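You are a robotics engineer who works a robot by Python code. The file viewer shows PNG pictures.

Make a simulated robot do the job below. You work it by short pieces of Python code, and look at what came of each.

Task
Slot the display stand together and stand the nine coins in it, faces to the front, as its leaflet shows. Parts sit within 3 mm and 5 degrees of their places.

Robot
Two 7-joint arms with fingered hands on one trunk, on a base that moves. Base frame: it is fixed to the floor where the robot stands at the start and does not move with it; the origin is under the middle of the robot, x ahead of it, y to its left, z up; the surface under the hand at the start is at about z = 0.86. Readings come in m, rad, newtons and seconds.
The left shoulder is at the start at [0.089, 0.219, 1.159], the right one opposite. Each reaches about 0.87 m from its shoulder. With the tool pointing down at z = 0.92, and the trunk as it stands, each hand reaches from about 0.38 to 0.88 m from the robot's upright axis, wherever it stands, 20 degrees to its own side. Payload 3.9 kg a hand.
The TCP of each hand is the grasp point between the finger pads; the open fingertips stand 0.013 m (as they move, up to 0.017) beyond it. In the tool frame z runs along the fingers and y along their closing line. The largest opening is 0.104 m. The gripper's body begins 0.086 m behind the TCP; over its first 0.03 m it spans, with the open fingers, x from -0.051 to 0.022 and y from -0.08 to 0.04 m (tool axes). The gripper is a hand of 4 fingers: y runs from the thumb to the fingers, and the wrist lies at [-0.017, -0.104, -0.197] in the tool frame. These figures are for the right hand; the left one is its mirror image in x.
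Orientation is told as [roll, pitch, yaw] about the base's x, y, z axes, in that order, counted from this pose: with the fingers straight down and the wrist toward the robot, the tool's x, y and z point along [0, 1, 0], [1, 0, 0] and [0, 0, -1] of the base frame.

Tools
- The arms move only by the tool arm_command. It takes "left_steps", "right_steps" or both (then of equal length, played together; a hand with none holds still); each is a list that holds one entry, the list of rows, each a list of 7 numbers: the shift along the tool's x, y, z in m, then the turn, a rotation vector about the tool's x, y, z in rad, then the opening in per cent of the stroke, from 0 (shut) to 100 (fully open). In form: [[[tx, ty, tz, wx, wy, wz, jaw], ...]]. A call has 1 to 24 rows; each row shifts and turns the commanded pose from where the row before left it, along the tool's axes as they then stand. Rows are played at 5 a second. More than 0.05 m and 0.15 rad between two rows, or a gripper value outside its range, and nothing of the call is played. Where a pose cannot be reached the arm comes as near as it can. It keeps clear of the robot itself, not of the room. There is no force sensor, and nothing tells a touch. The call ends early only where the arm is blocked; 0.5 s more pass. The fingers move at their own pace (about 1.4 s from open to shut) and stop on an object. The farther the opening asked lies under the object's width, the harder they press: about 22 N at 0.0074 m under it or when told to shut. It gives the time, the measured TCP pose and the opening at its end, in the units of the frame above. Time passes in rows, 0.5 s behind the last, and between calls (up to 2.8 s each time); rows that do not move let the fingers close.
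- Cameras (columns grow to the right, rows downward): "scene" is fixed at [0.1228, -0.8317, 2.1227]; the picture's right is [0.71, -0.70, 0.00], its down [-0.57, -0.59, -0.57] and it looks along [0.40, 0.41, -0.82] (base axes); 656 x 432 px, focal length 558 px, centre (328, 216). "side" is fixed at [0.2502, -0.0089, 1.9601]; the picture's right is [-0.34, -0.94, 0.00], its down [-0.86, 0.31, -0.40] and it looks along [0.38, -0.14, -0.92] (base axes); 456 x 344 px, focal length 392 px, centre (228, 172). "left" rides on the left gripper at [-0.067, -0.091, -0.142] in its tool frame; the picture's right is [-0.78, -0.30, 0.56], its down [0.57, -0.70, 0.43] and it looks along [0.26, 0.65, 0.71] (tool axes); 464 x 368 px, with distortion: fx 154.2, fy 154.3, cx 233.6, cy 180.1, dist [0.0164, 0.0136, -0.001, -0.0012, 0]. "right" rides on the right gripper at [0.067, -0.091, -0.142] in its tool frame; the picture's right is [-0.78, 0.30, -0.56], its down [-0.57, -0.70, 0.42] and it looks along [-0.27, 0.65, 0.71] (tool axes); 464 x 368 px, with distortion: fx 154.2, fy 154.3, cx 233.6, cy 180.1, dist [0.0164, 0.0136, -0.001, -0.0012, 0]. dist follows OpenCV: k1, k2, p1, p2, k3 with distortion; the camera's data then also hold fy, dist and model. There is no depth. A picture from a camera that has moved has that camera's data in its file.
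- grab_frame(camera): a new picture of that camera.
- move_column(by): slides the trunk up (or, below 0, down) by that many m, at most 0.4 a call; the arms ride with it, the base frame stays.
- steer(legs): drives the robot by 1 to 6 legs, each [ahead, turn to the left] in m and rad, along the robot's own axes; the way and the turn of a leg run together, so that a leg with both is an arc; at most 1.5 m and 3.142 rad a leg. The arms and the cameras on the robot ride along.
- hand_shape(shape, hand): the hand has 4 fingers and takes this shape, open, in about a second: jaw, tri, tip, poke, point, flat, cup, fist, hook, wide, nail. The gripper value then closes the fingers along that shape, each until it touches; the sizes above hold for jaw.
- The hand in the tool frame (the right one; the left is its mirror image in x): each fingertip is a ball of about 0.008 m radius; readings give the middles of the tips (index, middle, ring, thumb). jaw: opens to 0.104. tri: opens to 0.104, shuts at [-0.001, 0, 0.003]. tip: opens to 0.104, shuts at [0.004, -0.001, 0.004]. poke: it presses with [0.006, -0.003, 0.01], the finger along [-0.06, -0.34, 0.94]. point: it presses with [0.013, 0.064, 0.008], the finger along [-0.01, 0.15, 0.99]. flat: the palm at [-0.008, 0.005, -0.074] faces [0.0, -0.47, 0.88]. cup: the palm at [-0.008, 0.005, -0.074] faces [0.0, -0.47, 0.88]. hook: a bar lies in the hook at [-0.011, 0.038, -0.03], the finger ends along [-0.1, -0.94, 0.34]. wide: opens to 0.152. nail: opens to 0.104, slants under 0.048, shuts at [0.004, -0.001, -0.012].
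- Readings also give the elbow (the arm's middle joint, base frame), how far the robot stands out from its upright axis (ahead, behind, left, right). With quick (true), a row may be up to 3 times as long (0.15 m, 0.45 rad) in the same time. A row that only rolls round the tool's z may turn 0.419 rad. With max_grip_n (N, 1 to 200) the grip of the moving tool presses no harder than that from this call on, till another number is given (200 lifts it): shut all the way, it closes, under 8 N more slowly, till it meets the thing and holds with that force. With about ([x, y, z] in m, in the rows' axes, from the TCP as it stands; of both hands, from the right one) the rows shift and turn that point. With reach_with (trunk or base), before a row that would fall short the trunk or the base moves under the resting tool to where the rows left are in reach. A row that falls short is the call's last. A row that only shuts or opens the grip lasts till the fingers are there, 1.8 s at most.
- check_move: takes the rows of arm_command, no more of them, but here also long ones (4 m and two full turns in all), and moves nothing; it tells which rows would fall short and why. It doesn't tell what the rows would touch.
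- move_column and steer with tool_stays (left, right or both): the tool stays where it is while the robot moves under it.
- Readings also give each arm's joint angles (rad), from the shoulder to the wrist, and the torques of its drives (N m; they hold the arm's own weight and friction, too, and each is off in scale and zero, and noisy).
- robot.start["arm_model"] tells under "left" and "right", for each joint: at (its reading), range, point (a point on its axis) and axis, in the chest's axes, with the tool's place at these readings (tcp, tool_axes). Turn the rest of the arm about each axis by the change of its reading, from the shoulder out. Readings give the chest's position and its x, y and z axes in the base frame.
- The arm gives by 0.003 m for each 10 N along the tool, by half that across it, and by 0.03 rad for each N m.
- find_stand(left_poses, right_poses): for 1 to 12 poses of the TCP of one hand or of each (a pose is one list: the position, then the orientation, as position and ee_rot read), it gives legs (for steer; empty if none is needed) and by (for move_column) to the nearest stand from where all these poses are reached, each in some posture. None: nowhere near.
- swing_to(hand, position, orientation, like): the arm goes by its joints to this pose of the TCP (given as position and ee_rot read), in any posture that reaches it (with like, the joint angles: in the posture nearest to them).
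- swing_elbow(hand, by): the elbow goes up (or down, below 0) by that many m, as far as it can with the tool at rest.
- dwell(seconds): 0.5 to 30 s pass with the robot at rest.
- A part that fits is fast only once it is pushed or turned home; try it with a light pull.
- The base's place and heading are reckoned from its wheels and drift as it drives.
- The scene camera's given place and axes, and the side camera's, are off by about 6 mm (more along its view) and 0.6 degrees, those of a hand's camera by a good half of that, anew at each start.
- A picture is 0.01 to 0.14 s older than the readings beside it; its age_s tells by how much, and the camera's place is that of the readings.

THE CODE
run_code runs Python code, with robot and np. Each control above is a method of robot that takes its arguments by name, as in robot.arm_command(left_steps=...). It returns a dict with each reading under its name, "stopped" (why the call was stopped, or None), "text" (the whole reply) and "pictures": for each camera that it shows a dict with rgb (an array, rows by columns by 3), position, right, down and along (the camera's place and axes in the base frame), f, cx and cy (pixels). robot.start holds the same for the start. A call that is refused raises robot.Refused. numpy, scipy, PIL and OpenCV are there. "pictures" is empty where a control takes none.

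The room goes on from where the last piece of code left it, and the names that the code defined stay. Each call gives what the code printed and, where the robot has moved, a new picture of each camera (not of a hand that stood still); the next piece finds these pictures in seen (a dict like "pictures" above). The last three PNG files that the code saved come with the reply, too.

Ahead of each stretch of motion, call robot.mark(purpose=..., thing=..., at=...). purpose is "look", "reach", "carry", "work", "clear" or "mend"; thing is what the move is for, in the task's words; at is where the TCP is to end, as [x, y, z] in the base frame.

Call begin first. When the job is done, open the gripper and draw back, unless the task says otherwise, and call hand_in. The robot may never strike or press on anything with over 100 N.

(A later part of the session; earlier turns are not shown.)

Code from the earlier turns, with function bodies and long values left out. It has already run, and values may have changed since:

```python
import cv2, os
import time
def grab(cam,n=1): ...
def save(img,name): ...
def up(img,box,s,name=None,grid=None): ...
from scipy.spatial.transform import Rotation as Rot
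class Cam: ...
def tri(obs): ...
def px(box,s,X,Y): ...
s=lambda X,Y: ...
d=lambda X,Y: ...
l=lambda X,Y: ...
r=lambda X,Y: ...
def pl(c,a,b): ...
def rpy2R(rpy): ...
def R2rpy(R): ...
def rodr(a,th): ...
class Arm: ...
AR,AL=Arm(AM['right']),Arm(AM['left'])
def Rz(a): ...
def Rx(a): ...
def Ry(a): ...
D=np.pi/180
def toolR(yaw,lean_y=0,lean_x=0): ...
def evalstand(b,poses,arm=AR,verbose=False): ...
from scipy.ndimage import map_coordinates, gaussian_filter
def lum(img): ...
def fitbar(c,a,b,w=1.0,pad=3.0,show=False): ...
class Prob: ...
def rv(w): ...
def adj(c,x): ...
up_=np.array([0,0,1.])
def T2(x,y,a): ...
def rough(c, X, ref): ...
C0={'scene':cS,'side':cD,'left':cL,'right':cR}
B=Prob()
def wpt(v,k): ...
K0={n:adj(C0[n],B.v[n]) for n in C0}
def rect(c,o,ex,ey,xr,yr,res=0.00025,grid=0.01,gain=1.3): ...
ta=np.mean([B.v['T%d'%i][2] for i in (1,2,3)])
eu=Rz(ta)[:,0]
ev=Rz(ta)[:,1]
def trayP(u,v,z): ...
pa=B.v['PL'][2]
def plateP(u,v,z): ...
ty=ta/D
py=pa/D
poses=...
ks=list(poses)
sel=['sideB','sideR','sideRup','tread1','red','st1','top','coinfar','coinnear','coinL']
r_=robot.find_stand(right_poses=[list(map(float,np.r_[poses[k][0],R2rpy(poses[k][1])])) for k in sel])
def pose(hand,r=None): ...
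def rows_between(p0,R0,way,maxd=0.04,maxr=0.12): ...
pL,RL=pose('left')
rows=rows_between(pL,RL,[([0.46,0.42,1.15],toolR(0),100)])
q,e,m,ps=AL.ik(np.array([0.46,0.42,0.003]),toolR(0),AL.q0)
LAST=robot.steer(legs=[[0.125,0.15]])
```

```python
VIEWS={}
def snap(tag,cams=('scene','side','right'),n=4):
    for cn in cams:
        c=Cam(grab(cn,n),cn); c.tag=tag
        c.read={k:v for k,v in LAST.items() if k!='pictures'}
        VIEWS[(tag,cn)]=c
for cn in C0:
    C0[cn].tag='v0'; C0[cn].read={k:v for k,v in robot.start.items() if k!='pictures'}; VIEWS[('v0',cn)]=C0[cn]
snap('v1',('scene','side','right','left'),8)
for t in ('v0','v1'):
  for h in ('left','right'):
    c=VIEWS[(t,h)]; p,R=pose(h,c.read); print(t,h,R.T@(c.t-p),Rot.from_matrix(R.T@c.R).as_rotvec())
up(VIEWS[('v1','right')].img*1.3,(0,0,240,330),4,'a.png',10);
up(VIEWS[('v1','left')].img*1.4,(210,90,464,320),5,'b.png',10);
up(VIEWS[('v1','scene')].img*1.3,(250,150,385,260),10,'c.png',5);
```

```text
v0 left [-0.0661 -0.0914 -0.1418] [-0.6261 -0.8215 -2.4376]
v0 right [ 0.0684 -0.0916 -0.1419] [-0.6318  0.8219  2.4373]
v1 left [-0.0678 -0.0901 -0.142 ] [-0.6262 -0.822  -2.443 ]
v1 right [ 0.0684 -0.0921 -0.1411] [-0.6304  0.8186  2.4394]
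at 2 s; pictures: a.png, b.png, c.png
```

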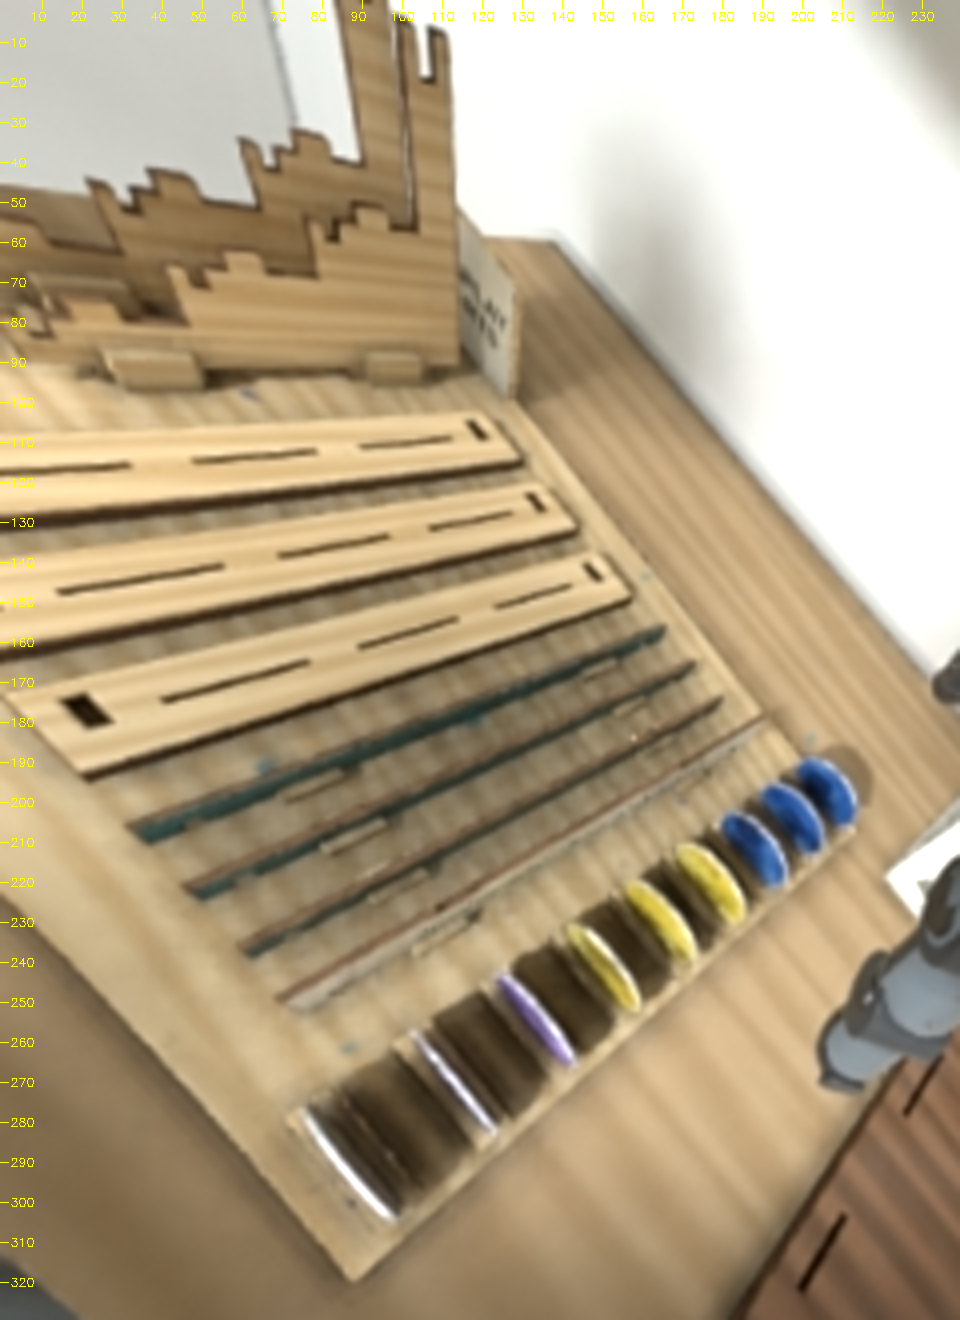

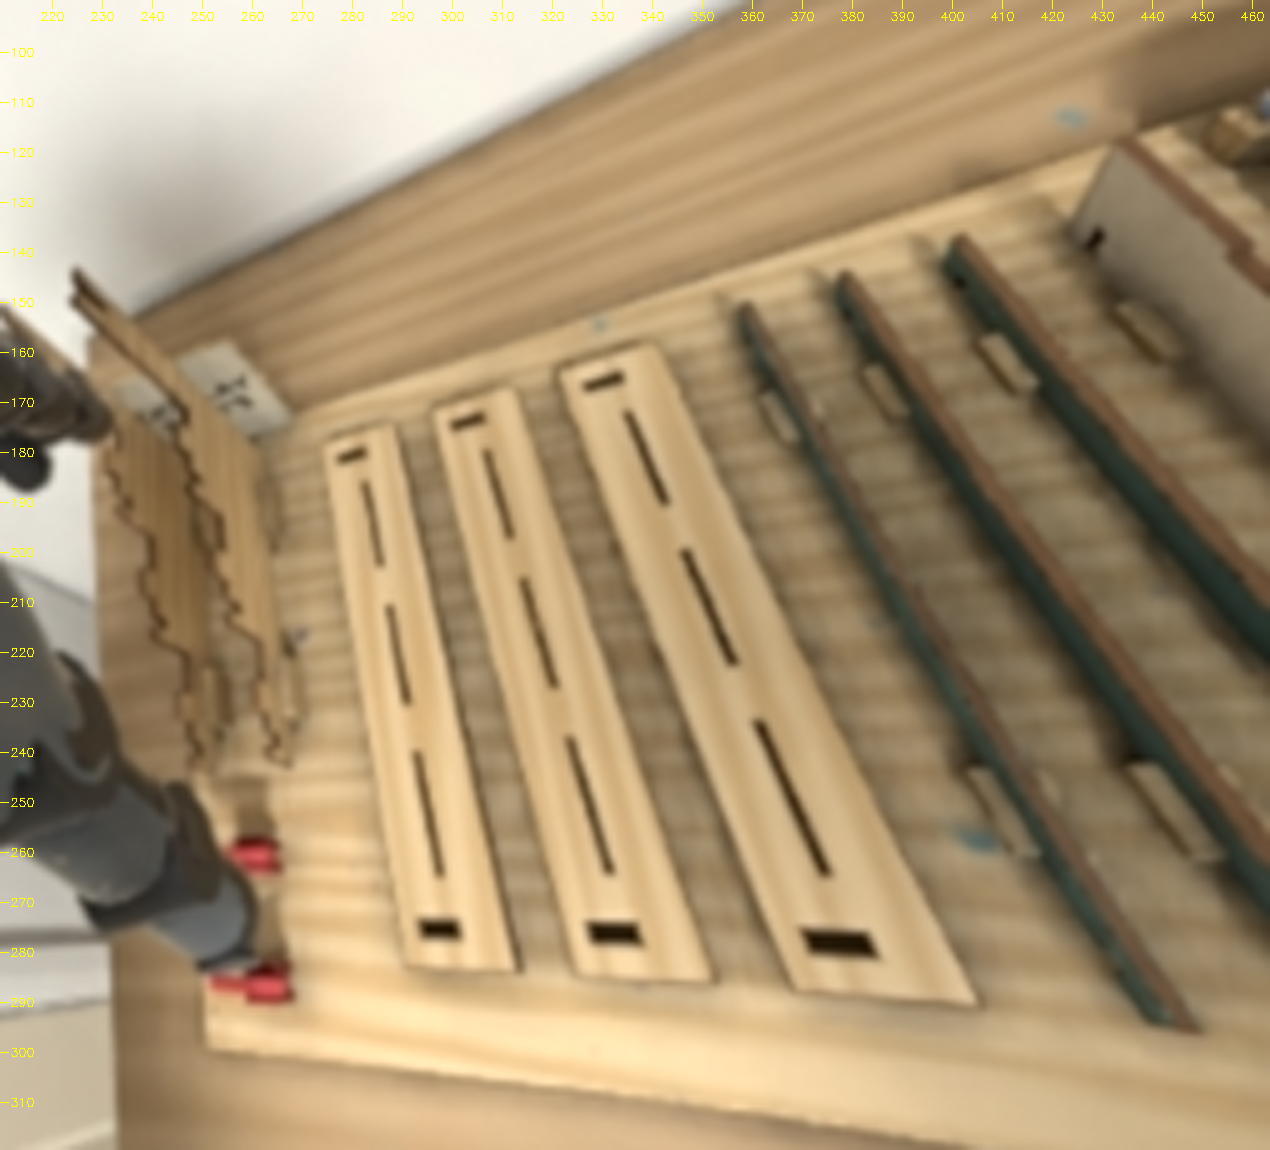

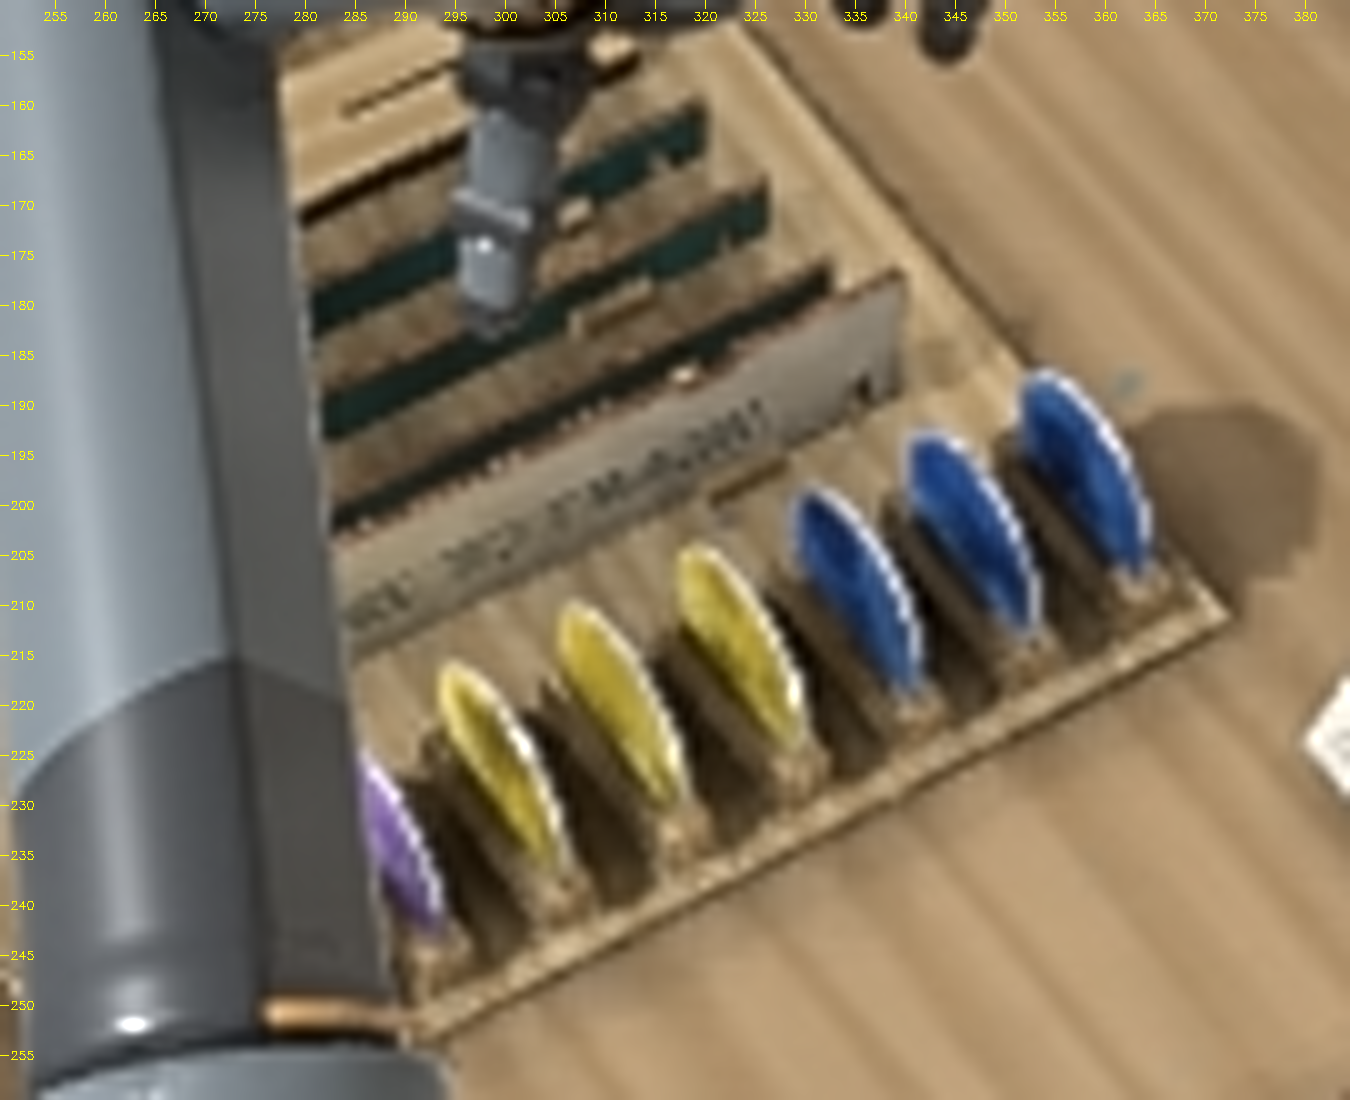

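```python
LIB=r'''
from scipy.ndimage import gaussian_filter
class Shape:
    def __init__(s,name,fn,ax,dim): s.name=name; s.fn=fn; s.ax=np.array(ax,float); s.dim=dim   # fn(d)->(loops,(c0,c1)); ax rows: a,b,c in the part frame
    def get(s,v):
        loops,ext=s.fn(v[s.dim]); return [np.array(l,float) for l in loops],ext
    def pts(s,v,anch):  # anch rows: i,j,t,cap
        loops,ext=s.get(v); V=np.vstack(loops); i=anch[:,0].astype(int); j=anch[:,1].astype(int); t=anch[:,2:3]
        return np.c_[V[i]*(1-t)+V[j]*t,ext[0]+(ext[1]-ext[0])*anch[:,3]]@s.ax
class Part:
    def __init__(s,key,shape,R0,held=False,edge=(70,45,25),skip=None): s.key=key; s.shape=shape; s.R0=R0; s.held=held; s.edge=edge; s.skip=skip; s.fit=True
    def local(s,v): x=v[s.key]; return x[:3],s.R0@rv(x[3:])
    def T(s,v,tag):
        p,R=s.local(v)
        if s.held:
            tp,tR=toolT(v,tag); return tp+tR@p,tR@R
        return p,R
    def deps(s,tag): return [s.key,s.shape.dim]+(tooldeps(tag,'right') if s.held else [])
def tooldeps(tag,h): return ['d_'+tag+h]+(['odo'+str(STAND[tag])] if STAND[tag]!=CUR[0] else [])
def toolnom(tag,h='right'):
    c=VIEWS[(tag,h)]; mt,mR=MOUNT[h]; R=c.R@mR.T; return c.t-R@mt,R
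def toolT(v,tag,h='right'):
    p,R=toolnom(tag,h); x=v['d_'+tag+h]; p=p+R@x[:3]; R=R@rv(x[3:])
    if STAND[tag]!=CUR[0]:
        o=v['odo'+str(STAND[tag])]; Q=rv(o[3:]); p=Q@(p-[0.65,-0.2,0.9])+[0.65,-0.2,0.9]+o[:3]; R=Q@R
    return p,R
def camT(v,tag,cn):
    c=VIEWS[(tag,cn)]
    if cn in ('scene','side'): return adj(c,v[cn])
    p,R=toolT(v,tag,cn); mt,mR=MOUNT[cn]; k=c.copy(); x=v[cn]
    k.R=R@mR; k.t=p+R@mt+k.R@x[:3]; k.R=k.R@rv(x[3:]); k.off=-0.5
    return k
def camdeps(tag,cn): return [cn]+([] if cn in ('scene','side') else tooldeps(tag,cn))
SIG={'scene':0.47,'side':0.47,'right':0.68,'left':0.75}
SS=5
_rays={}
def raygrid(c):
    if c.name not in _rays:
        k=c.copy(); k.R=np.eye(3); k.off=-0.5; H,W=c.img.shape[:2]
        yy,xx=np.mgrid[-16:H+17,-16:W+17]; d=k.ray(np.stack([xx,yy],-1).astype(float)); _rays[c.name]=(d[...,:2]/d[...,2:]).astype(np.float32)
    return _rays[c.name]
def subrays(c,x,y,h):
    g=raygrid(c); o=np.arange(-h*SS,h*SS+1)/SS
    mx,my=np.meshgrid((x+16+o).astype(np.float32),(y+16+o).astype(np.float32))
    d=np.stack([map_coordinates(g[...,i],[my,mx],order=1) for i in (0,1)]+[np.ones_like(mx)],-1)
    return d
class Inst:
    def __init__(s,part,v,tag,c,n):
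        s.part=part; s.n=n; s.loops,s.ext=part.shape.get(v); p,R=part.T(v,tag); s.p=p; s.M=R@part.shape.ax.T
        s.o=s.M.T@(c.t-p); s.Q=s.M.T@c.R
        V=np.vstack(s.loops); s.V=V; I=[];J=[];N=[];k=0
        for li,l in enumerate(s.loops):
            m=len(l); a=np.sum(l[:,0]*np.roll(l[:,1],-1)-np.roll(l[:,0],-1)*l[:,1]); sg=np.sign(a)*(1 if li==0 else -1)
            for i in range(m):
                e=l[(i+1)%m]-l[i]; I.append(k+i); J.append(k+(i+1)%m); N.append(sg*np.array([e[1],-e[0]])/max(np.linalg.norm(e),1e-9))
            k+=m
        s.I,s.J,s.N=np.array(I),np.array(J),np.array(N)
        s.vis=((s.o[:2]-V[s.I])*s.N).sum(1)>0
        s.cap=1 if s.o[2]>(s.ext[0]+s.ext[1])/2 else 0
        s.lo=V.min(0)-0.001; s.res=0.0001; sz=((V.max(0)+0.001-s.lo)/s.res).astype(int)+1
        s.lut=np.zeros((sz[1],sz[0]),np.uint8); cv2.fillPoly(s.lut,[np.round((l-s.lo)/s.res*16).astype(np.int32) for l in s.loops],1,8,4)
        t=np.linspace(0,1,7)[:,None,None]; E=V[s.I]*(1-t)+V[s.J]*t
        E=np.concatenate([np.concatenate([E,np.full(E.shape[:2]+(1,),z)],-1) for z in s.ext],0)
        C=(E-s.o)@s.Q; bad=(C[...,2]<0.02).any(0); xy=C[...,:2]/np.maximum(C[...,2:],0.02)
        s.bb0=xy.min(0); s.bb1=xy.max(0); s.bb0[bad]=-9; s.bb1[bad]=9
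    def world(s,ab,z): return np.c_[ab,np.broadcast_to(z,len(ab))]@s.M.T+s.p
    def cast(s,d,Z,Lb):
        lo=d[:,:2].min(0); hi=d[:,:2].max(0)
        if (lo>s.bb1.max(0)).any() or (hi<s.bb0.min(0)).any(): return
        D_=d@s.Q.T
        with np.errstate(all='ignore'):
            t=(s.ext[s.cap]-s.o[2])/D_[:,2]; ij=np.round((s.o[:2]+D_[:,:2]*t[:,None]-s.lo)/s.res)
            ok=(t>0)&(t<Z)&(ij[:,0]>=0)&(ij[:,1]>=0)&(ij[:,0]<s.lut.shape[1])&(ij[:,1]<s.lut.shape[0])
            w=np.nonzero(ok)[0]; w=w[s.lut[ij[w,1].astype(int),ij[w,0].astype(int)]>0]
            Z[w]=t[w]; Lb[w]=s.n*10+1
            for f in np.nonzero(s.vis&(s.bb1>=lo).all(1)&(s.bb0<=hi).all(1))[0]:
                a=s.V[s.I[f]]; e=s.V[s.J[f]]-a; n=s.N[f]
                t=((a-s.o[:2])@n)/(D_[:,:2]@n); P=s.o+D_*t[:,None]; u=((P[:,:2]-a)@e)/(e@e)
                w=(t>0)&(t<Z)&(u>=0)&(u<=1)&(P[:,2]>=s.ext[0])&(P[:,2]<=s.ext[1])
                Z[w]=t[w]; Lb[w]=s.n*10+2+(0 if (len(s.V)>60 and len(s.loops)==1 and s.part.shape.name=='coin') else int(abs(n[1])>abs(n[0])))
def castall(insts,d):
    Z=np.full(len(d),1e9); Lb=np.zeros(len(d),int)
    for i in insts: i.cast(d,Z,Lb)
    return Z,Lb
def capsules(tag):
    rd=VIEWS[(tag,'scene')].read if (tag,'scene') in VIEWS else VIEWS[(tag,'right')].read; out=[]
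    ch=np.array(rd['chest position']); CA=np.array(rd['chest axes']).T
    for h,arm,sx in (('right',AR,1),('left',AL,-1)):
        _,_,ps,_=arm.fk(np.array(rd[h+'_joint angles']),True); ps=ps@CA.T+ch; p,R=pose(h,rd); W=lambda x:p+R@(np.array(x)*[sx,1,1])
        out+=[(ps[1],ps[3],0.065),(ps[3],ps[5],0.05),(ps[5],W([-0.017,-0.075,-0.155]),0.06),(W([-0.017,-0.06,-0.135]),W([-0.013,0.0,-0.085]),0.04),(W([0.067,-0.091,-0.145]),W([0.0,-0.07,-0.15]),0.02)]
        ft=np.array(rd[h+'_fingertips'])
        for i in range(3): out+=[(p+R@ft[i],W([0.012-0.023*i,0.03+0.4*ft[i][1],-0.04]),0.011),(W([0.012-0.023*i,0.03+0.4*ft[i][1],-0.04]),W([0.012-0.023*i,0.02,-0.08]),0.013)]
        out+=[(p+R@ft[3],W([0,-0.03+0.45*ft[3][1],-0.045]),0.011),(W([0,-0.03+0.45*ft[3][1],-0.045]),W([0,-0.035,-0.1]),0.018)]
    return out
def armmask(c,tag):
    H,W=c.img.shape[:2]; m=np.zeros((H,W),np.uint8)
    if c.name in ('scene','side'):
        for a,b,r in capsules(tag):
            for t in np.linspace(0,1,25):
                X=a+(b-a)*t; z=(X-c.t)@c.R[:,2]; u=c.proj(X)
                cv2.circle(m,(int(u[0]),int(u[1])),int(r*c.f/z+1),1,-1)
    else:
        for poly in handpoly(c.name,c.read[c.name+'_width']): cv2.fillPoly(m,[np.array(poly,np.int32)],1)
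    for poly in getattr(VIEWS[(tag,c.name)],'masks',[]): cv2.fillPoly(m,[np.array(poly,np.int32)],1)
    return m
def measure(v,tag,cn,parts,rng=2,h=3,step=6,occl=()):
    c=camT(v,tag,cn); insts=[Inst(p,v,tag,c,i+1) for i,p in enumerate(list(parts)+list(occl))]
    mask=armmask(c,tag); H,W=mask.shape; pats=[]
    for it in insts[:len(parts)]:
        an=[]
        for f in range(len(it.I)):
            for cap in ([it.cap,1-it.cap] if it.vis[f] else [it.cap]):
                X=it.world(it.V[[it.I[f],it.J[f]]],it.ext[cap])
                if (((X-c.t)@c.R[:,2])<0.03).any(): continue
                L=min(np.linalg.norm(np.diff(c.proj(X),axis=0)),600); n=max(1,int(L/1.5))
                an+=[(0,it.I[f],it.J[f],0.0,cap)]+[(1,it.I[f],it.J[f],k/n,cap) for k in range(1,n)]
        if not an: continue
        an=np.array(sorted(an,key=lambda a:(a[4]!=it.cap,a[0])))[:,1:]
        Pl=it.part.shape.pts(v,an); p,R=it.part.T(v,tag); X=Pl@R.T+p; Cc=(X-c.t)@c.R; uv=c.proj(X)
        ok=(uv[:,0]>h+1)&(uv[:,1]>h+1)&(uv[:,0]<W-h-2)&(uv[:,1]<H-h-2)&(np.abs(Cc[:,:2]/Cc[:,2:]).max(1)<1.7)
        if it.part.skip is not None: ok&=~it.part.skip(Pl,tag,cn)
        if not ok.any(): continue
        an,Cc,uv=an[ok],Cc[ok],uv[ok]
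        Z,_=castall(insts,Cc/Cc[:,2:]); ok=Z>Cc[:,2]-0.002
        got=[]
        for a,u,o in zip(an,uv,ok):
            if not o: continue
            x,y=int(round(u[0])),int(round(u[1]))
            if mask[y-h:y+h+1,x-h:x+h+1].any(): continue
            if got and np.abs(np.array(got)-u).max(1).min()<step: continue
            got.append(u); pats.append(dict(part=it.part,an=a,uv=u,x=x,y=y))
    hh=h+rng+2; sh=np.arange(-rng*SS,rng*SS+1); base=np.arange(-h,h+1)*SS+hh*SS
    for q in pats:
        d=subrays(c,q['x'],q['y'],hh); n=d.shape[0]; _,Lb=castall(insts,d.reshape(-1,3).astype(float)); Lb=Lb.reshape(n,n)
        q['labs']=np.unique(Lb); q['cov']=np.stack([gaussian_filter((Lb==l).astype(np.float32),SIG[cn]*SS,mode='nearest',truncate=3) for l in q['labs']],-1)
        q['I']=c.img[q['y']-h:q['y']+h+1,q['x']-h:q['x']+h+1].reshape(-1,3)
    prior={i.n*10+k:np.array(i.part.edge,float) for i in insts for k in (2,3)}
    g=np.exp(-0.5*(np.arange(-h,h+1)/(h*0.9))**2); wt=np.outer(g,g).ravel()
    for ps in range(2):
        acc={}
        for q in pats:
            iy=base[None,:]-sh[:,None]
            A=q['cov'][iy[:,None,:,None],iy[None,:,None,:]].reshape(len(sh),len(sh),-1,len(q['labs']))
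            lam=np.array([(0.15 if l%10>1 else 0.3) if l in prior else 0.02 for l in q['labs']]); pr=np.array([prior.get(l,q['I'].mean(0)) for l in q['labs']])
            At=(A*wt[:,None]).swapaxes(-1,-2); Hh=At@A+np.diag(lam); b=At@q['I']+lam[:,None]*pr
            col=np.linalg.solve(Hh,b); cost=(wt[:,None]*q['I']**2).sum()+(lam[:,None]*pr**2).sum()-(col*b).sum((-1,-2))
            cp=cost*(1+0.04*(sh[:,None]**2+sh[None,:]**2)/SS**2)
            j,i=np.unravel_index(np.argmin(cp),cp.shape); j=min(max(j,1),len(sh)-2); i=min(max(i,1),len(sh)-2)
            cl=col[j,i]; Jx=((A[j,i+1]-A[j,i-1])@cl)*SS/2; Jy=((A[j+1,i]-A[j-1,i])@cl)*SS/2
            Pj=lambda J:J-A[j,i]@np.linalg.solve(Hh[j,i],At[j,i]@J)
            Jx2,Jy2=Pj(Jx),Pj(Jy); Hs=np.array([[(wt[:,None]*a*b_).sum() for a in (Jx2,Jy2)] for b_ in (Jx,Jy)]); Hs=(Hs+Hs.T)/2
            r=q['I']-A[j,i]@cl; gs=np.array([(wt[:,None]*Jx*r).sum(),(wt[:,None]*Jy*r).sum()])
            ds=np.clip(np.linalg.solve(Hs+np.eye(2)*(0.03*np.trace(Hs)+1),gs),-0.3,0.3)
            q['s']=np.array([sh[i],sh[j]])/SS+ds; var=(wt[:,None]*r*r).sum()/wt.sum()/3
            ew,evv=np.linalg.eigh(Hs); ew=np.maximum(ew,1e-6); ew[0]=max(ew[0]-0.04*ew[1],1e-6)
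            sd=np.sqrt((var+4)*12/ew+0.1**2); q['L']=(evv/sd).T; q['sd']=sd; q['var']=var
            q['ok']=sd[1]<0.6 and abs(q['s']@evv[:,1])<rng-0.15
            if q['ok']:
                for l,cc,en in zip(q['labs'],cl,(A[j,i]**2).sum(0)):
                    if l: acc.setdefault(l,[]).append((cc,en))
        for l,a in acc.items():
            w=np.array([e for _,e in a]); p0=prior.get(l); m=(np.array([x for x,_ in a])*w[:,None]).sum(0)
            if p0 is not None: prior[l]=(m+3*p0)/(w.sum()+3)
            elif w.sum()>5: prior[l]=m/w.sum()
    for q in pats: del q['cov']
    return [q for q in pats if q['ok']]
def setterms(B,tag,cn,parts,**k):
    pats=measure(B.v,tag,cn,parts,**k)
    for p in parts:
        name='%s|%s|%s'%(tag,cn,p.key); B.terms=[t for t in B.terms if t[2]!=name]
        qs=[q for q in pats if q['part'] is p]; PATS[name]=qs
        if not qs: continue
        an=np.array([q['an'] for q in qs]); m=np.array([q['uv']+q['s'] for q in qs]); L=np.array([q['L'] for q in qs])
        def fn(v,p=p,an=an,m=m,L=L):
            t,R=p.T(v,tag); return np.einsum('nij,nj->ni',L,camT(v,tag,cn).proj(p.shape.pts(v,an)@R.T+t)-m)
        B.term(fn,p.deps(tag)+camdeps(tag,cn),name)
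def draw(v,tag,cn,parts,box=None,s=None,name=None,gain=1.3,pts=True,occl=(),size=1000,lines=True,grid=10):
    c=camT(v,tag,cn); insts=[Inst(p,v,tag,c,i+1) for i,p in enumerate(list(parts)+list(occl))]; segs=[]
    for it in insts[:len(parts)]:
        for f in range(len(it.I)):
            for cap in ([it.cap,1-it.cap] if it.vis[f] else [it.cap]):
                a,b=it.V[it.I[f]],it.V[it.J[f]]; t=np.linspace(0,1,max(2,int(np.linalg.norm(b-a)/0.003)+2))[:,None]
                segs.append((it.world(a+(b-a)*t,it.ext[cap]),cap==it.cap))
    X=np.vstack([x for x,_ in segs]); Cc=(X-c.t)@c.R; good=(Cc[:,2]>0.03); Cc[~good]=[0,0,1]; good&=np.abs(Cc[:,:2]/Cc[:,2:]).max(1)<1.8
    Z,_=castall(insts,Cc/Cc[:,2:]); vis=good&(Z>Cc[:,2]-0.002); U=c.proj(X); H,W=c.img.shape[:2]
    if box is None:
        u=U[good]; box=(int(max(0,u[:,0].min()-12)),int(max(0,u[:,1].min()-12)),int(min(W,u[:,0].max()+12)),int(min(H,u[:,1].max()+12)))
    s=s or max(2,min(14,int(size/max(box[2]-box[0],box[3]-box[1]))))
    im=up(c.img*gain,box,s,None,grid); f=lambda u:tuple(np.round(((u-box[:2]+0.5)*s-0.5)*16).astype(int).tolist()); k=0
    for x,near in segs:
        for i in range(len(x)-1):
            if lines and vis[k+i] and vis[k+i+1]: cv2.line(im,f(U[k+i]),f(U[k+i+1]),(0,255,0) if near else (0,200,255),1,cv2.LINE_AA,4)
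        k+=len(x)
    if pts:
        for p in parts:
            for q in PATS.get('%s|%s|%s'%(tag,cn,p.key),[]):
                t,R=p.T(v,tag); u=c.proj(p.shape.pts(v,q['an'][None])[0]@R.T+t); r=q['L']@(q['uv']+q['s']-u); e=(q['L'].T*q['sd']**2*np.minimum(1,(0.6/q['sd'])**2))@r
                cv2.circle(im,f(u+e),32,(255,0,255) if np.linalg.norm(r)<3 else (255,0,0),-1,cv2.LINE_AA,4)
    if name: save(im,name)
    return im
def tile(ims,name,horiz=True):
    if horiz:
        h=max(i.shape[0] for i in ims); save(np.hstack([np.pad(i,((0,h-i.shape[0]),(0,4),(0,0))) for i in ims]),name)
    else:
        w=max(i.shape[1] for i in ims); save(np.vstack([np.pad(i,((0,4),(0,w-i.shape[1]),(0,0))) for i in ims]),name)
'''
exec(LIB)
PATS={}; STAND={'v0':0,'v1':1}; CUR=[1]
MOUNT={'right':(np.array([0.0679,-0.0916,-0.1417]),rv([-0.6311,0.8203,2.4384])),'left':(np.array([-0.067,-0.0908,-0.1419]),rv([-0.6262,-0.8217,-2.4403]))}
def handpoly(cn,w):
    if cn=='right':
        if w>0.06: return [[(464,165),(375,185),(335,158),(278,140),(245,153),(229,172),(247,198),(225,232),(200,262),(208,277),(235,262),(285,228),(300,228),(343,280),(360,330),(395,368),(464,368)]]
        return HP_SHUT
    return [[(0,180),(70,200),(130,165),(182,141),(205,150),(236,173),(220,195),(212,200),(240,240),(265,270),(260,288),(235,280),(190,262),(165,232),(120,278),(80,315),(45,368),(0,368)]]
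HP_SHUT=[[(464,165),(375,185),(335,158),(278,140),(245,160),(222,195),(215,225),(235,240),(285,235),(300,228),(343,280),(360,330),(395,368),(464,368)]]
# rectify riser and sign faces
def fixv(B):
    pass
im1=rect(K0['right'],0.1305*ev,eu,up_,(0.56,0.88),(0.85,0.90),0.00022)
im2=rect(K0['scene'],0.1305*ev,eu,up_,(0.56,0.88),(0.85,0.90),0.00022)
k=adj(VIEWS[('v1','scene')],B.v['scene'])
im3=rect(k,0.0255*ev,eu,up_,(0.56,0.88),(0.85,0.93),0.00022)
im4=rect(K0['right'],0.0255*ev,eu,up_,(0.56,0.88),(0.85,0.93),0.00022)
tile([im1,im2,im3,im4],'a.png',False)
k=adj(VIEWS[('v1','side')],B.v['side'])
save(rect(k,[0,0,0.882],-ev,eu,(-0.40,0.12),(0.53,0.90),0.0004,0.01),'b.png')
save(rect(K0['scene'],plateP(0,0,B.v['zp'][0]),-Rz(pa)[:,1],Rz(pa)[:,0],(-0.16,0.16),(-0.13,0.14),0.0003,0.01),'c.png')
```

```text
at 2 s; pictures: a.png, b.png, c.png
```

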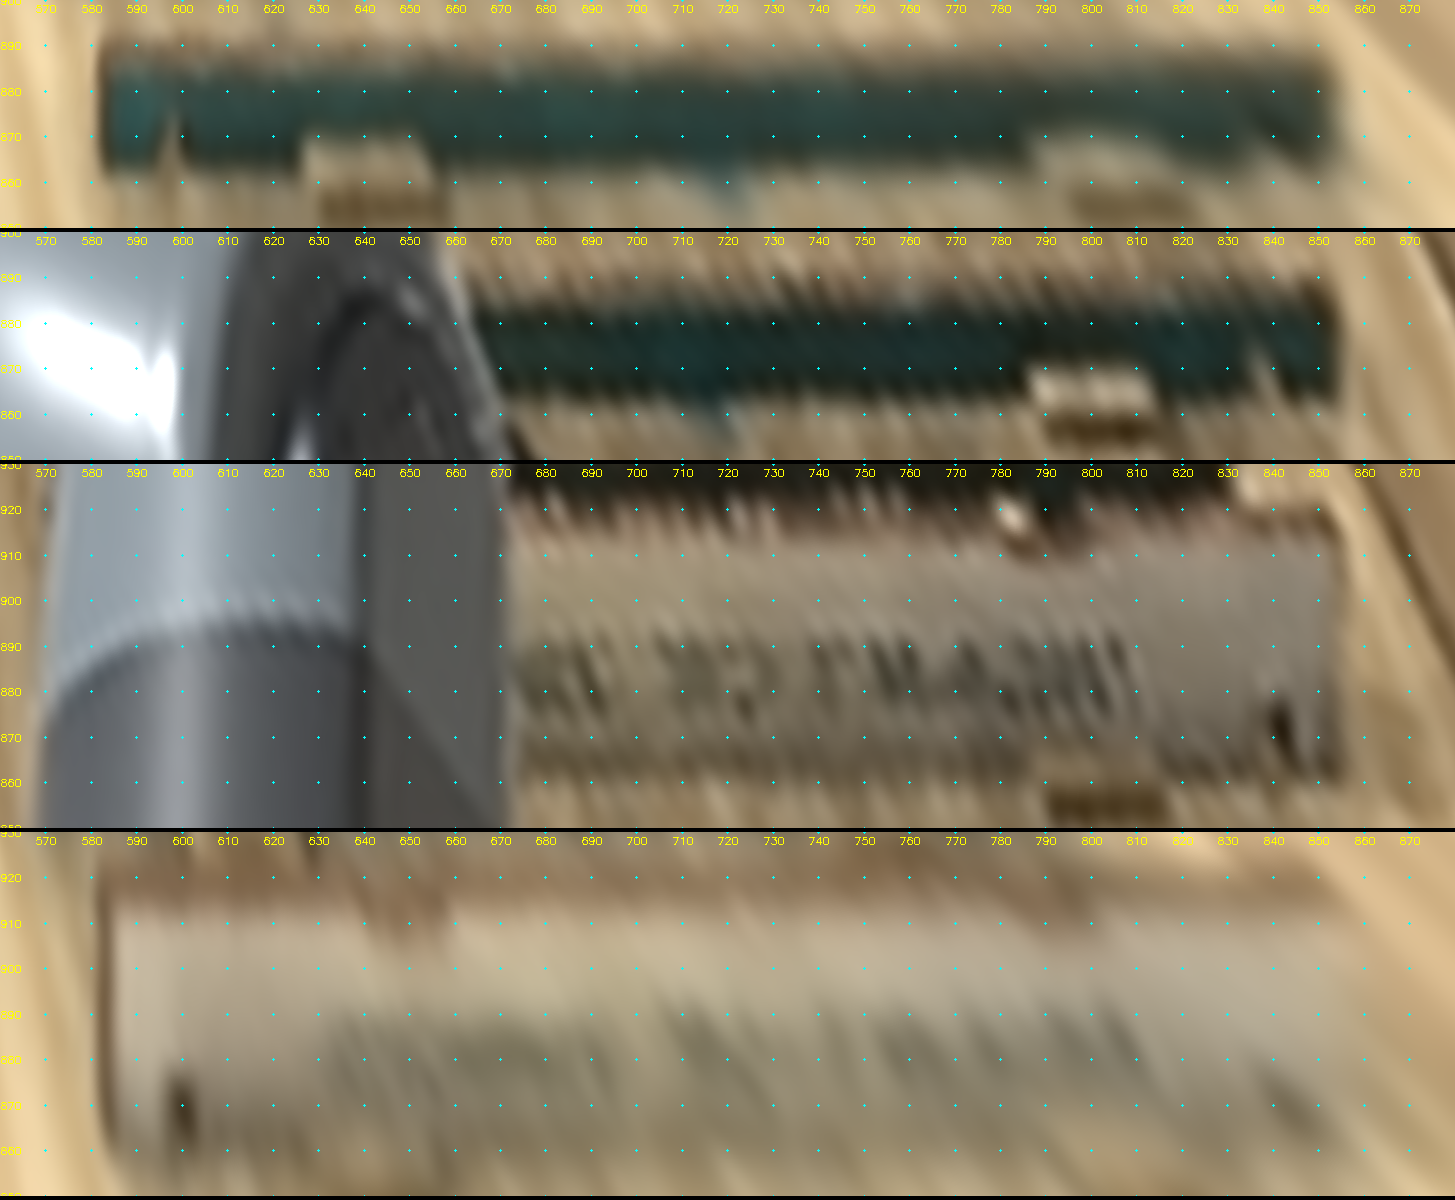

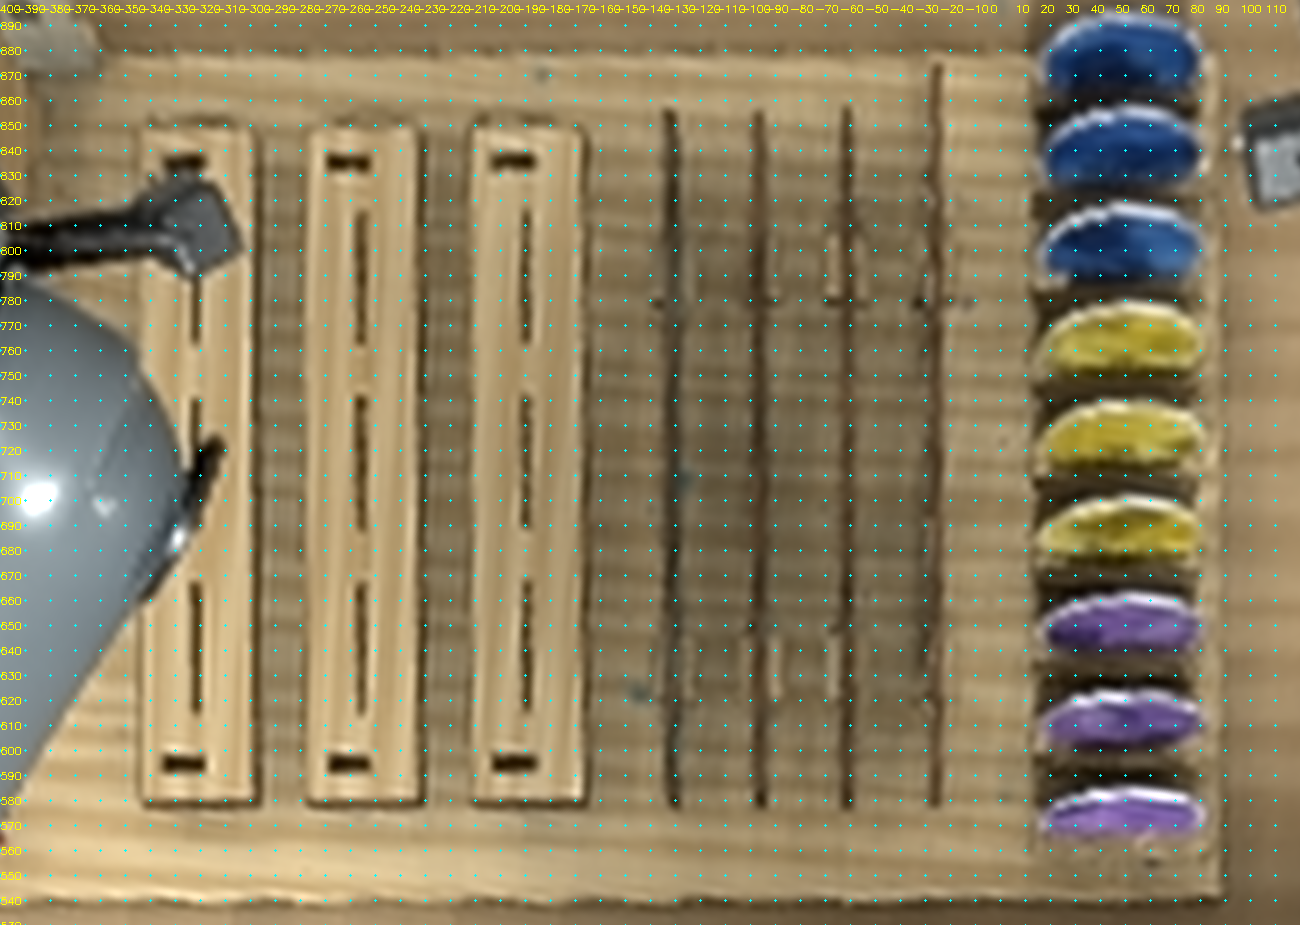

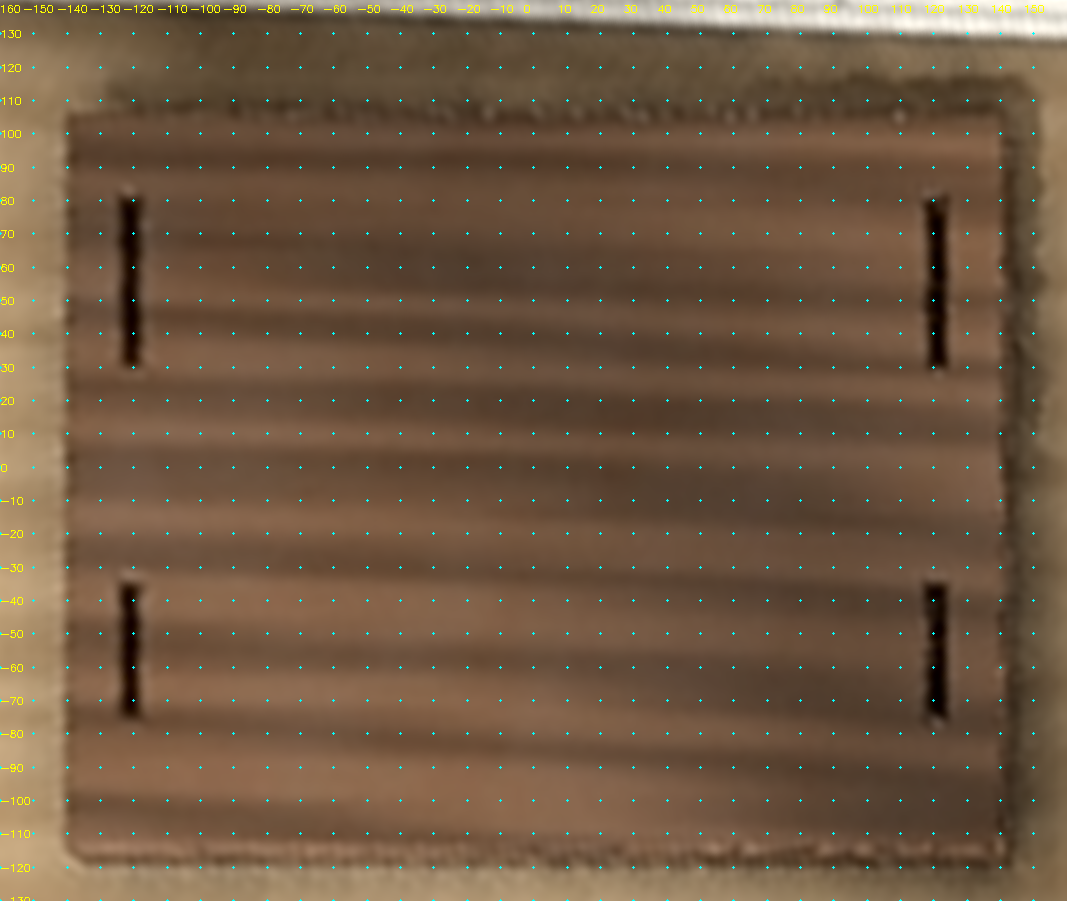

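```python
def box2(cx,cy,w,h): return [(cx-w/2,cy-h/2),(cx+w/2,cy-h/2),(cx+w/2,cy+h/2),(cx-w/2,cy+h/2)]
def f_side(d):
    xf,xb,pit,rise,h1,no,nw,nd,to,tw,th,pf,pt,pn,pd,t,w1,w2,tc,tl=d
    P=[(xf,0),(-tc-w1/2,0),(-tc-w1/2,-tl),(-tc+w1/2,-tl),(-tc+w1/2,0),(tc-w2/2,0),(tc-w2/2,-tl),(tc+w2/2,-tl),(tc+w2/2,0),(xb,0),(xb,pt),(pn+nw/2,pt),(pn+nw/2,pt-pd),(pn-nw/2,pt-pd),(pn-nw/2,pt),(pf,pt),(pf,h1+2*rise)]
    for k in (2,1,0):
        x=xf+k*pit; z=h1+k*rise
        P+=[(x+to+tw/2,z),(x+to+tw/2,z+th),(x+to-tw/2,z+th),(x+to-tw/2,z),(x+no+nw/2,z),(x+no+nw/2,z-nd),(x+no-nw/2,z-nd),(x+no-nw/2,z),(x,z)]
        if k: P.append((x,z-rise))
    return [P],(-t/2,t/2)
def f_tread(d):
    L,xf,xb,hs,hx,hy,sx,sl,sw,sp,t=d
    return [[(xf,-L),(xb,-L),(xb,L),(xf,L)],box2(0,hs,hx,hy),box2(0,-hs,hx,hy)]+[box2(sx,k*sp,sw,sl) for k in (-1,0,1)],(-t,0)
def f_riser(d):
    L,H,hs,nw,nd,t=d
    return [[(-L,0),(-L,-H),(-hs-nw/2,-H),(-hs-nw/2,nd-H),(-hs+nw/2,nd-H),(-hs+nw/2,-H),(hs-nw/2,-H),(hs-nw/2,nd-H),(hs+nw/2,nd-H),(hs+nw/2,-H),(L,-H),(L,0)]],(-t/2,t/2)
def f_sign(d):
    (P,),e=f_riser(d[:6]); c,w,dp=d[6:]
    return [P+[(c+w/2,0),(c+w/2,-dp),(c-w/2,-dp),(c-w/2,0),(-c+w/2,0),(-c+w/2,-dp),(-c-w/2,-dp),(-c-w/2,0)]],e
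def f_plate(d):
    xf,xb,L,hs,tc,l1,l2,w,t=d
    return [[(xf,-L),(xb,-L),(xb,L),(xf,L)]]+[box2(x,y,l,w) for x,l in ((-tc,l1),(tc,l2)) for y in (hs,-hs)],(-t,0)
AXxz=[[1,0,0],[0,0,1],[0,-1,0]]; AXyz=[[0,1,0],[0,0,1],[1,0,0]]
shSide=Shape('side',f_side,AXxz,'Dside'); shTread=Shape('tread',f_tread,np.eye(3),'Dtread'); shRiser=Shape('riser',f_riser,AXyz,'Driser'); shSign=Shape('sign',f_sign,AXyz,'Dsign'); shPlate=Shape('plate',f_plate,np.eye(3),'Dplate')
B0=B; B=Prob()
for n in ('scene','side'): B.add(n,B0.v[n],[.004,.004,.008,.008,.008,.008],np.zeros(6))
for n in ('left','right'): B.add(n,B0.v[n],[.0025,.0025,.0045,.005,.005,.005],np.zeros(6))
B.add('Dside',[-0.095,0.101,0.061,0.035,0.028,0.010,0.0052,0.012,0.0305,0.015,0.012,0.078,0.203,0.089,0.022,0.004,0.039,0.049,0.0553,0.011],[0.0015]*15+[0.0007,0.0005,0.0005,0.0003,0.001])
B.add('Dtread',[0.136,-0.027,0.017,0.121,0.017,0.0055,-0.005,0.053,0.0025,0.075,0.012],0.001)
B.add('Driser',[0.136,0.023,0.121,0.0052,0.012,0.004],[0.0015,0.002,0.0005,0.0005,0.001,0.0007])
B.add('Dsign',[0.136,0.052,0.121,0.0052,0.016,0.004,0.072,0.018,0.005],[0.0015,0.002,0.0005,0.0005,0.002,0.0007,0.002,0.002,0.0015])
B.add('Dplate',[-0.113,0.107,0.14,0.121,0.0553,0.040,0.050,0.0055,0.013],[0.002,0.002,0.002,0.001,0.001,0.001,0.001,0.001,0.002])
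def addview(tag,sig=(0.0005,0.0015)):
    STAND[tag]=CUR[0] if tag not in STAND else STAND[tag]
    for h in ('right','left'):
        if (tag,h) in VIEWS and 'd_'+tag+h not in B.v: B.add('d_'+tag+h,np.zeros(6),[sig[0]]*3+[sig[1]]*3)
addview('v0'); addview('v1'); B.add('odo0',np.zeros(6),[0.003,0.003,0.0003,0.0005,0.0005,0.004])
PARTS={}
def addpart(key,shape,p,R,sig=(0.01,0.01,0.01,0.02,0.02,0.03),**k):
    B.add(key,np.r_[p,0,0,0],sig); PARTS[key]=Part(key,shape,R,**k); return PARTS[key]
flat=(0.01,0.01,0.01,0.0005,0.0005,0.03)
skipholder=lambda P,tag,cn:(P[:,2]<0.016)&(((P[:,0]>-0.085)&(P[:,0]<-0.02))|((P[:,0]>0.025)&(P[:,0]<0.09)))|(P[:,2]<-0.001)
sA=addpart('sideA',shSide,trayP(0.763,0.3898,0.873),Rz(ta),skip=skipholder); sB=addpart('sideB',shSide,trayP(0.763,0.4343,0.873),Rz(ta),skip=skipholder)
trs=[addpart('tread%d'%i,shTread,T2(*B0.v['T%d'%i])([0,0.005,B0.v['zt'][0]]),Rz(ta+np.pi/2),flat,edge=(50,30,15)) for i in (1,2,3)]
def skipR(H): return lambda P,tag,cn:(P[:,2]<-H+0.011)&(np.abs(np.abs(P[:,1])-0.08)<0.028)
ris=[addpart('riser%d'%(i+1),shRiser,trayP(0.718,0.1325-0.0353*i,0.885),Rz(ta+np.pi/2),skip=skipR(0.023),edge=(95,70,50)) for i in range(3)]
sign=addpart('sign',shSign,trayP(0.72,0.0265,0.914),Rz(ta+np.pi/2),skip=skipR(0.052),edge=(110,80,60))
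plate=addpart('plate',shPlate,plateP(0,0,B0.v['zp'][0]),Rz(pa),flat,edge=(50,32,22))
allp=[sA,sB]+trs+ris+[sign,plate]
t=time.time()
setterms(B,'v1','right',allp,rng=3); print(time.time()-t,len(B.terms))
draw(B.v,'v1','right',allp,box=(0,0,320,368),s=4,name='a.png');
draw(B.v,'v1','left',allp,box=(210,100,464,310),s=5,name='b.png');
```

```text
Traceback (most recent call last):
  File "code17", line 48, in <module>
    plate=addpart('plate',shPlate,plateP(0,0,B0.v['zp'][0]),Rz(pa),flat,edge=(50,32,22))
                                  ~~~~~~^^^^^^^^^^^^^^^^^^^
  File "code12", line 4, in plateP
    def plateP(u,v,z): return T2(*B.v['PL'])([u,v,z])
                                  ~~~^^^^^^
KeyError: 'PL'
at 2 s; pictures: none, as the robot has not moved
```

```python
def plateP(u,v,z): return T2(*B0.v['PL'])([u,v,z])
plate=addpart('plate',shPlate,plateP(0,0,B0.v['zp'][0]),Rz(pa),flat,edge=(50,32,22))
allp=[sA,sB]+trs+ris+[sign,plate]
t=time.time()
setterms(B,'v1','right',allp,rng=3); print(time.time()-t,len(B.terms))
draw(B.v,'v1','right',allp,box=(0,0,320,368),s=4,name='a.png');
draw(B.v,'v1','left',allp,box=(210,100,464,310),s=5,name='b.png');
```

```text
5.1086342334747314 10
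at 2 s; pictures: a.png, b.png
```

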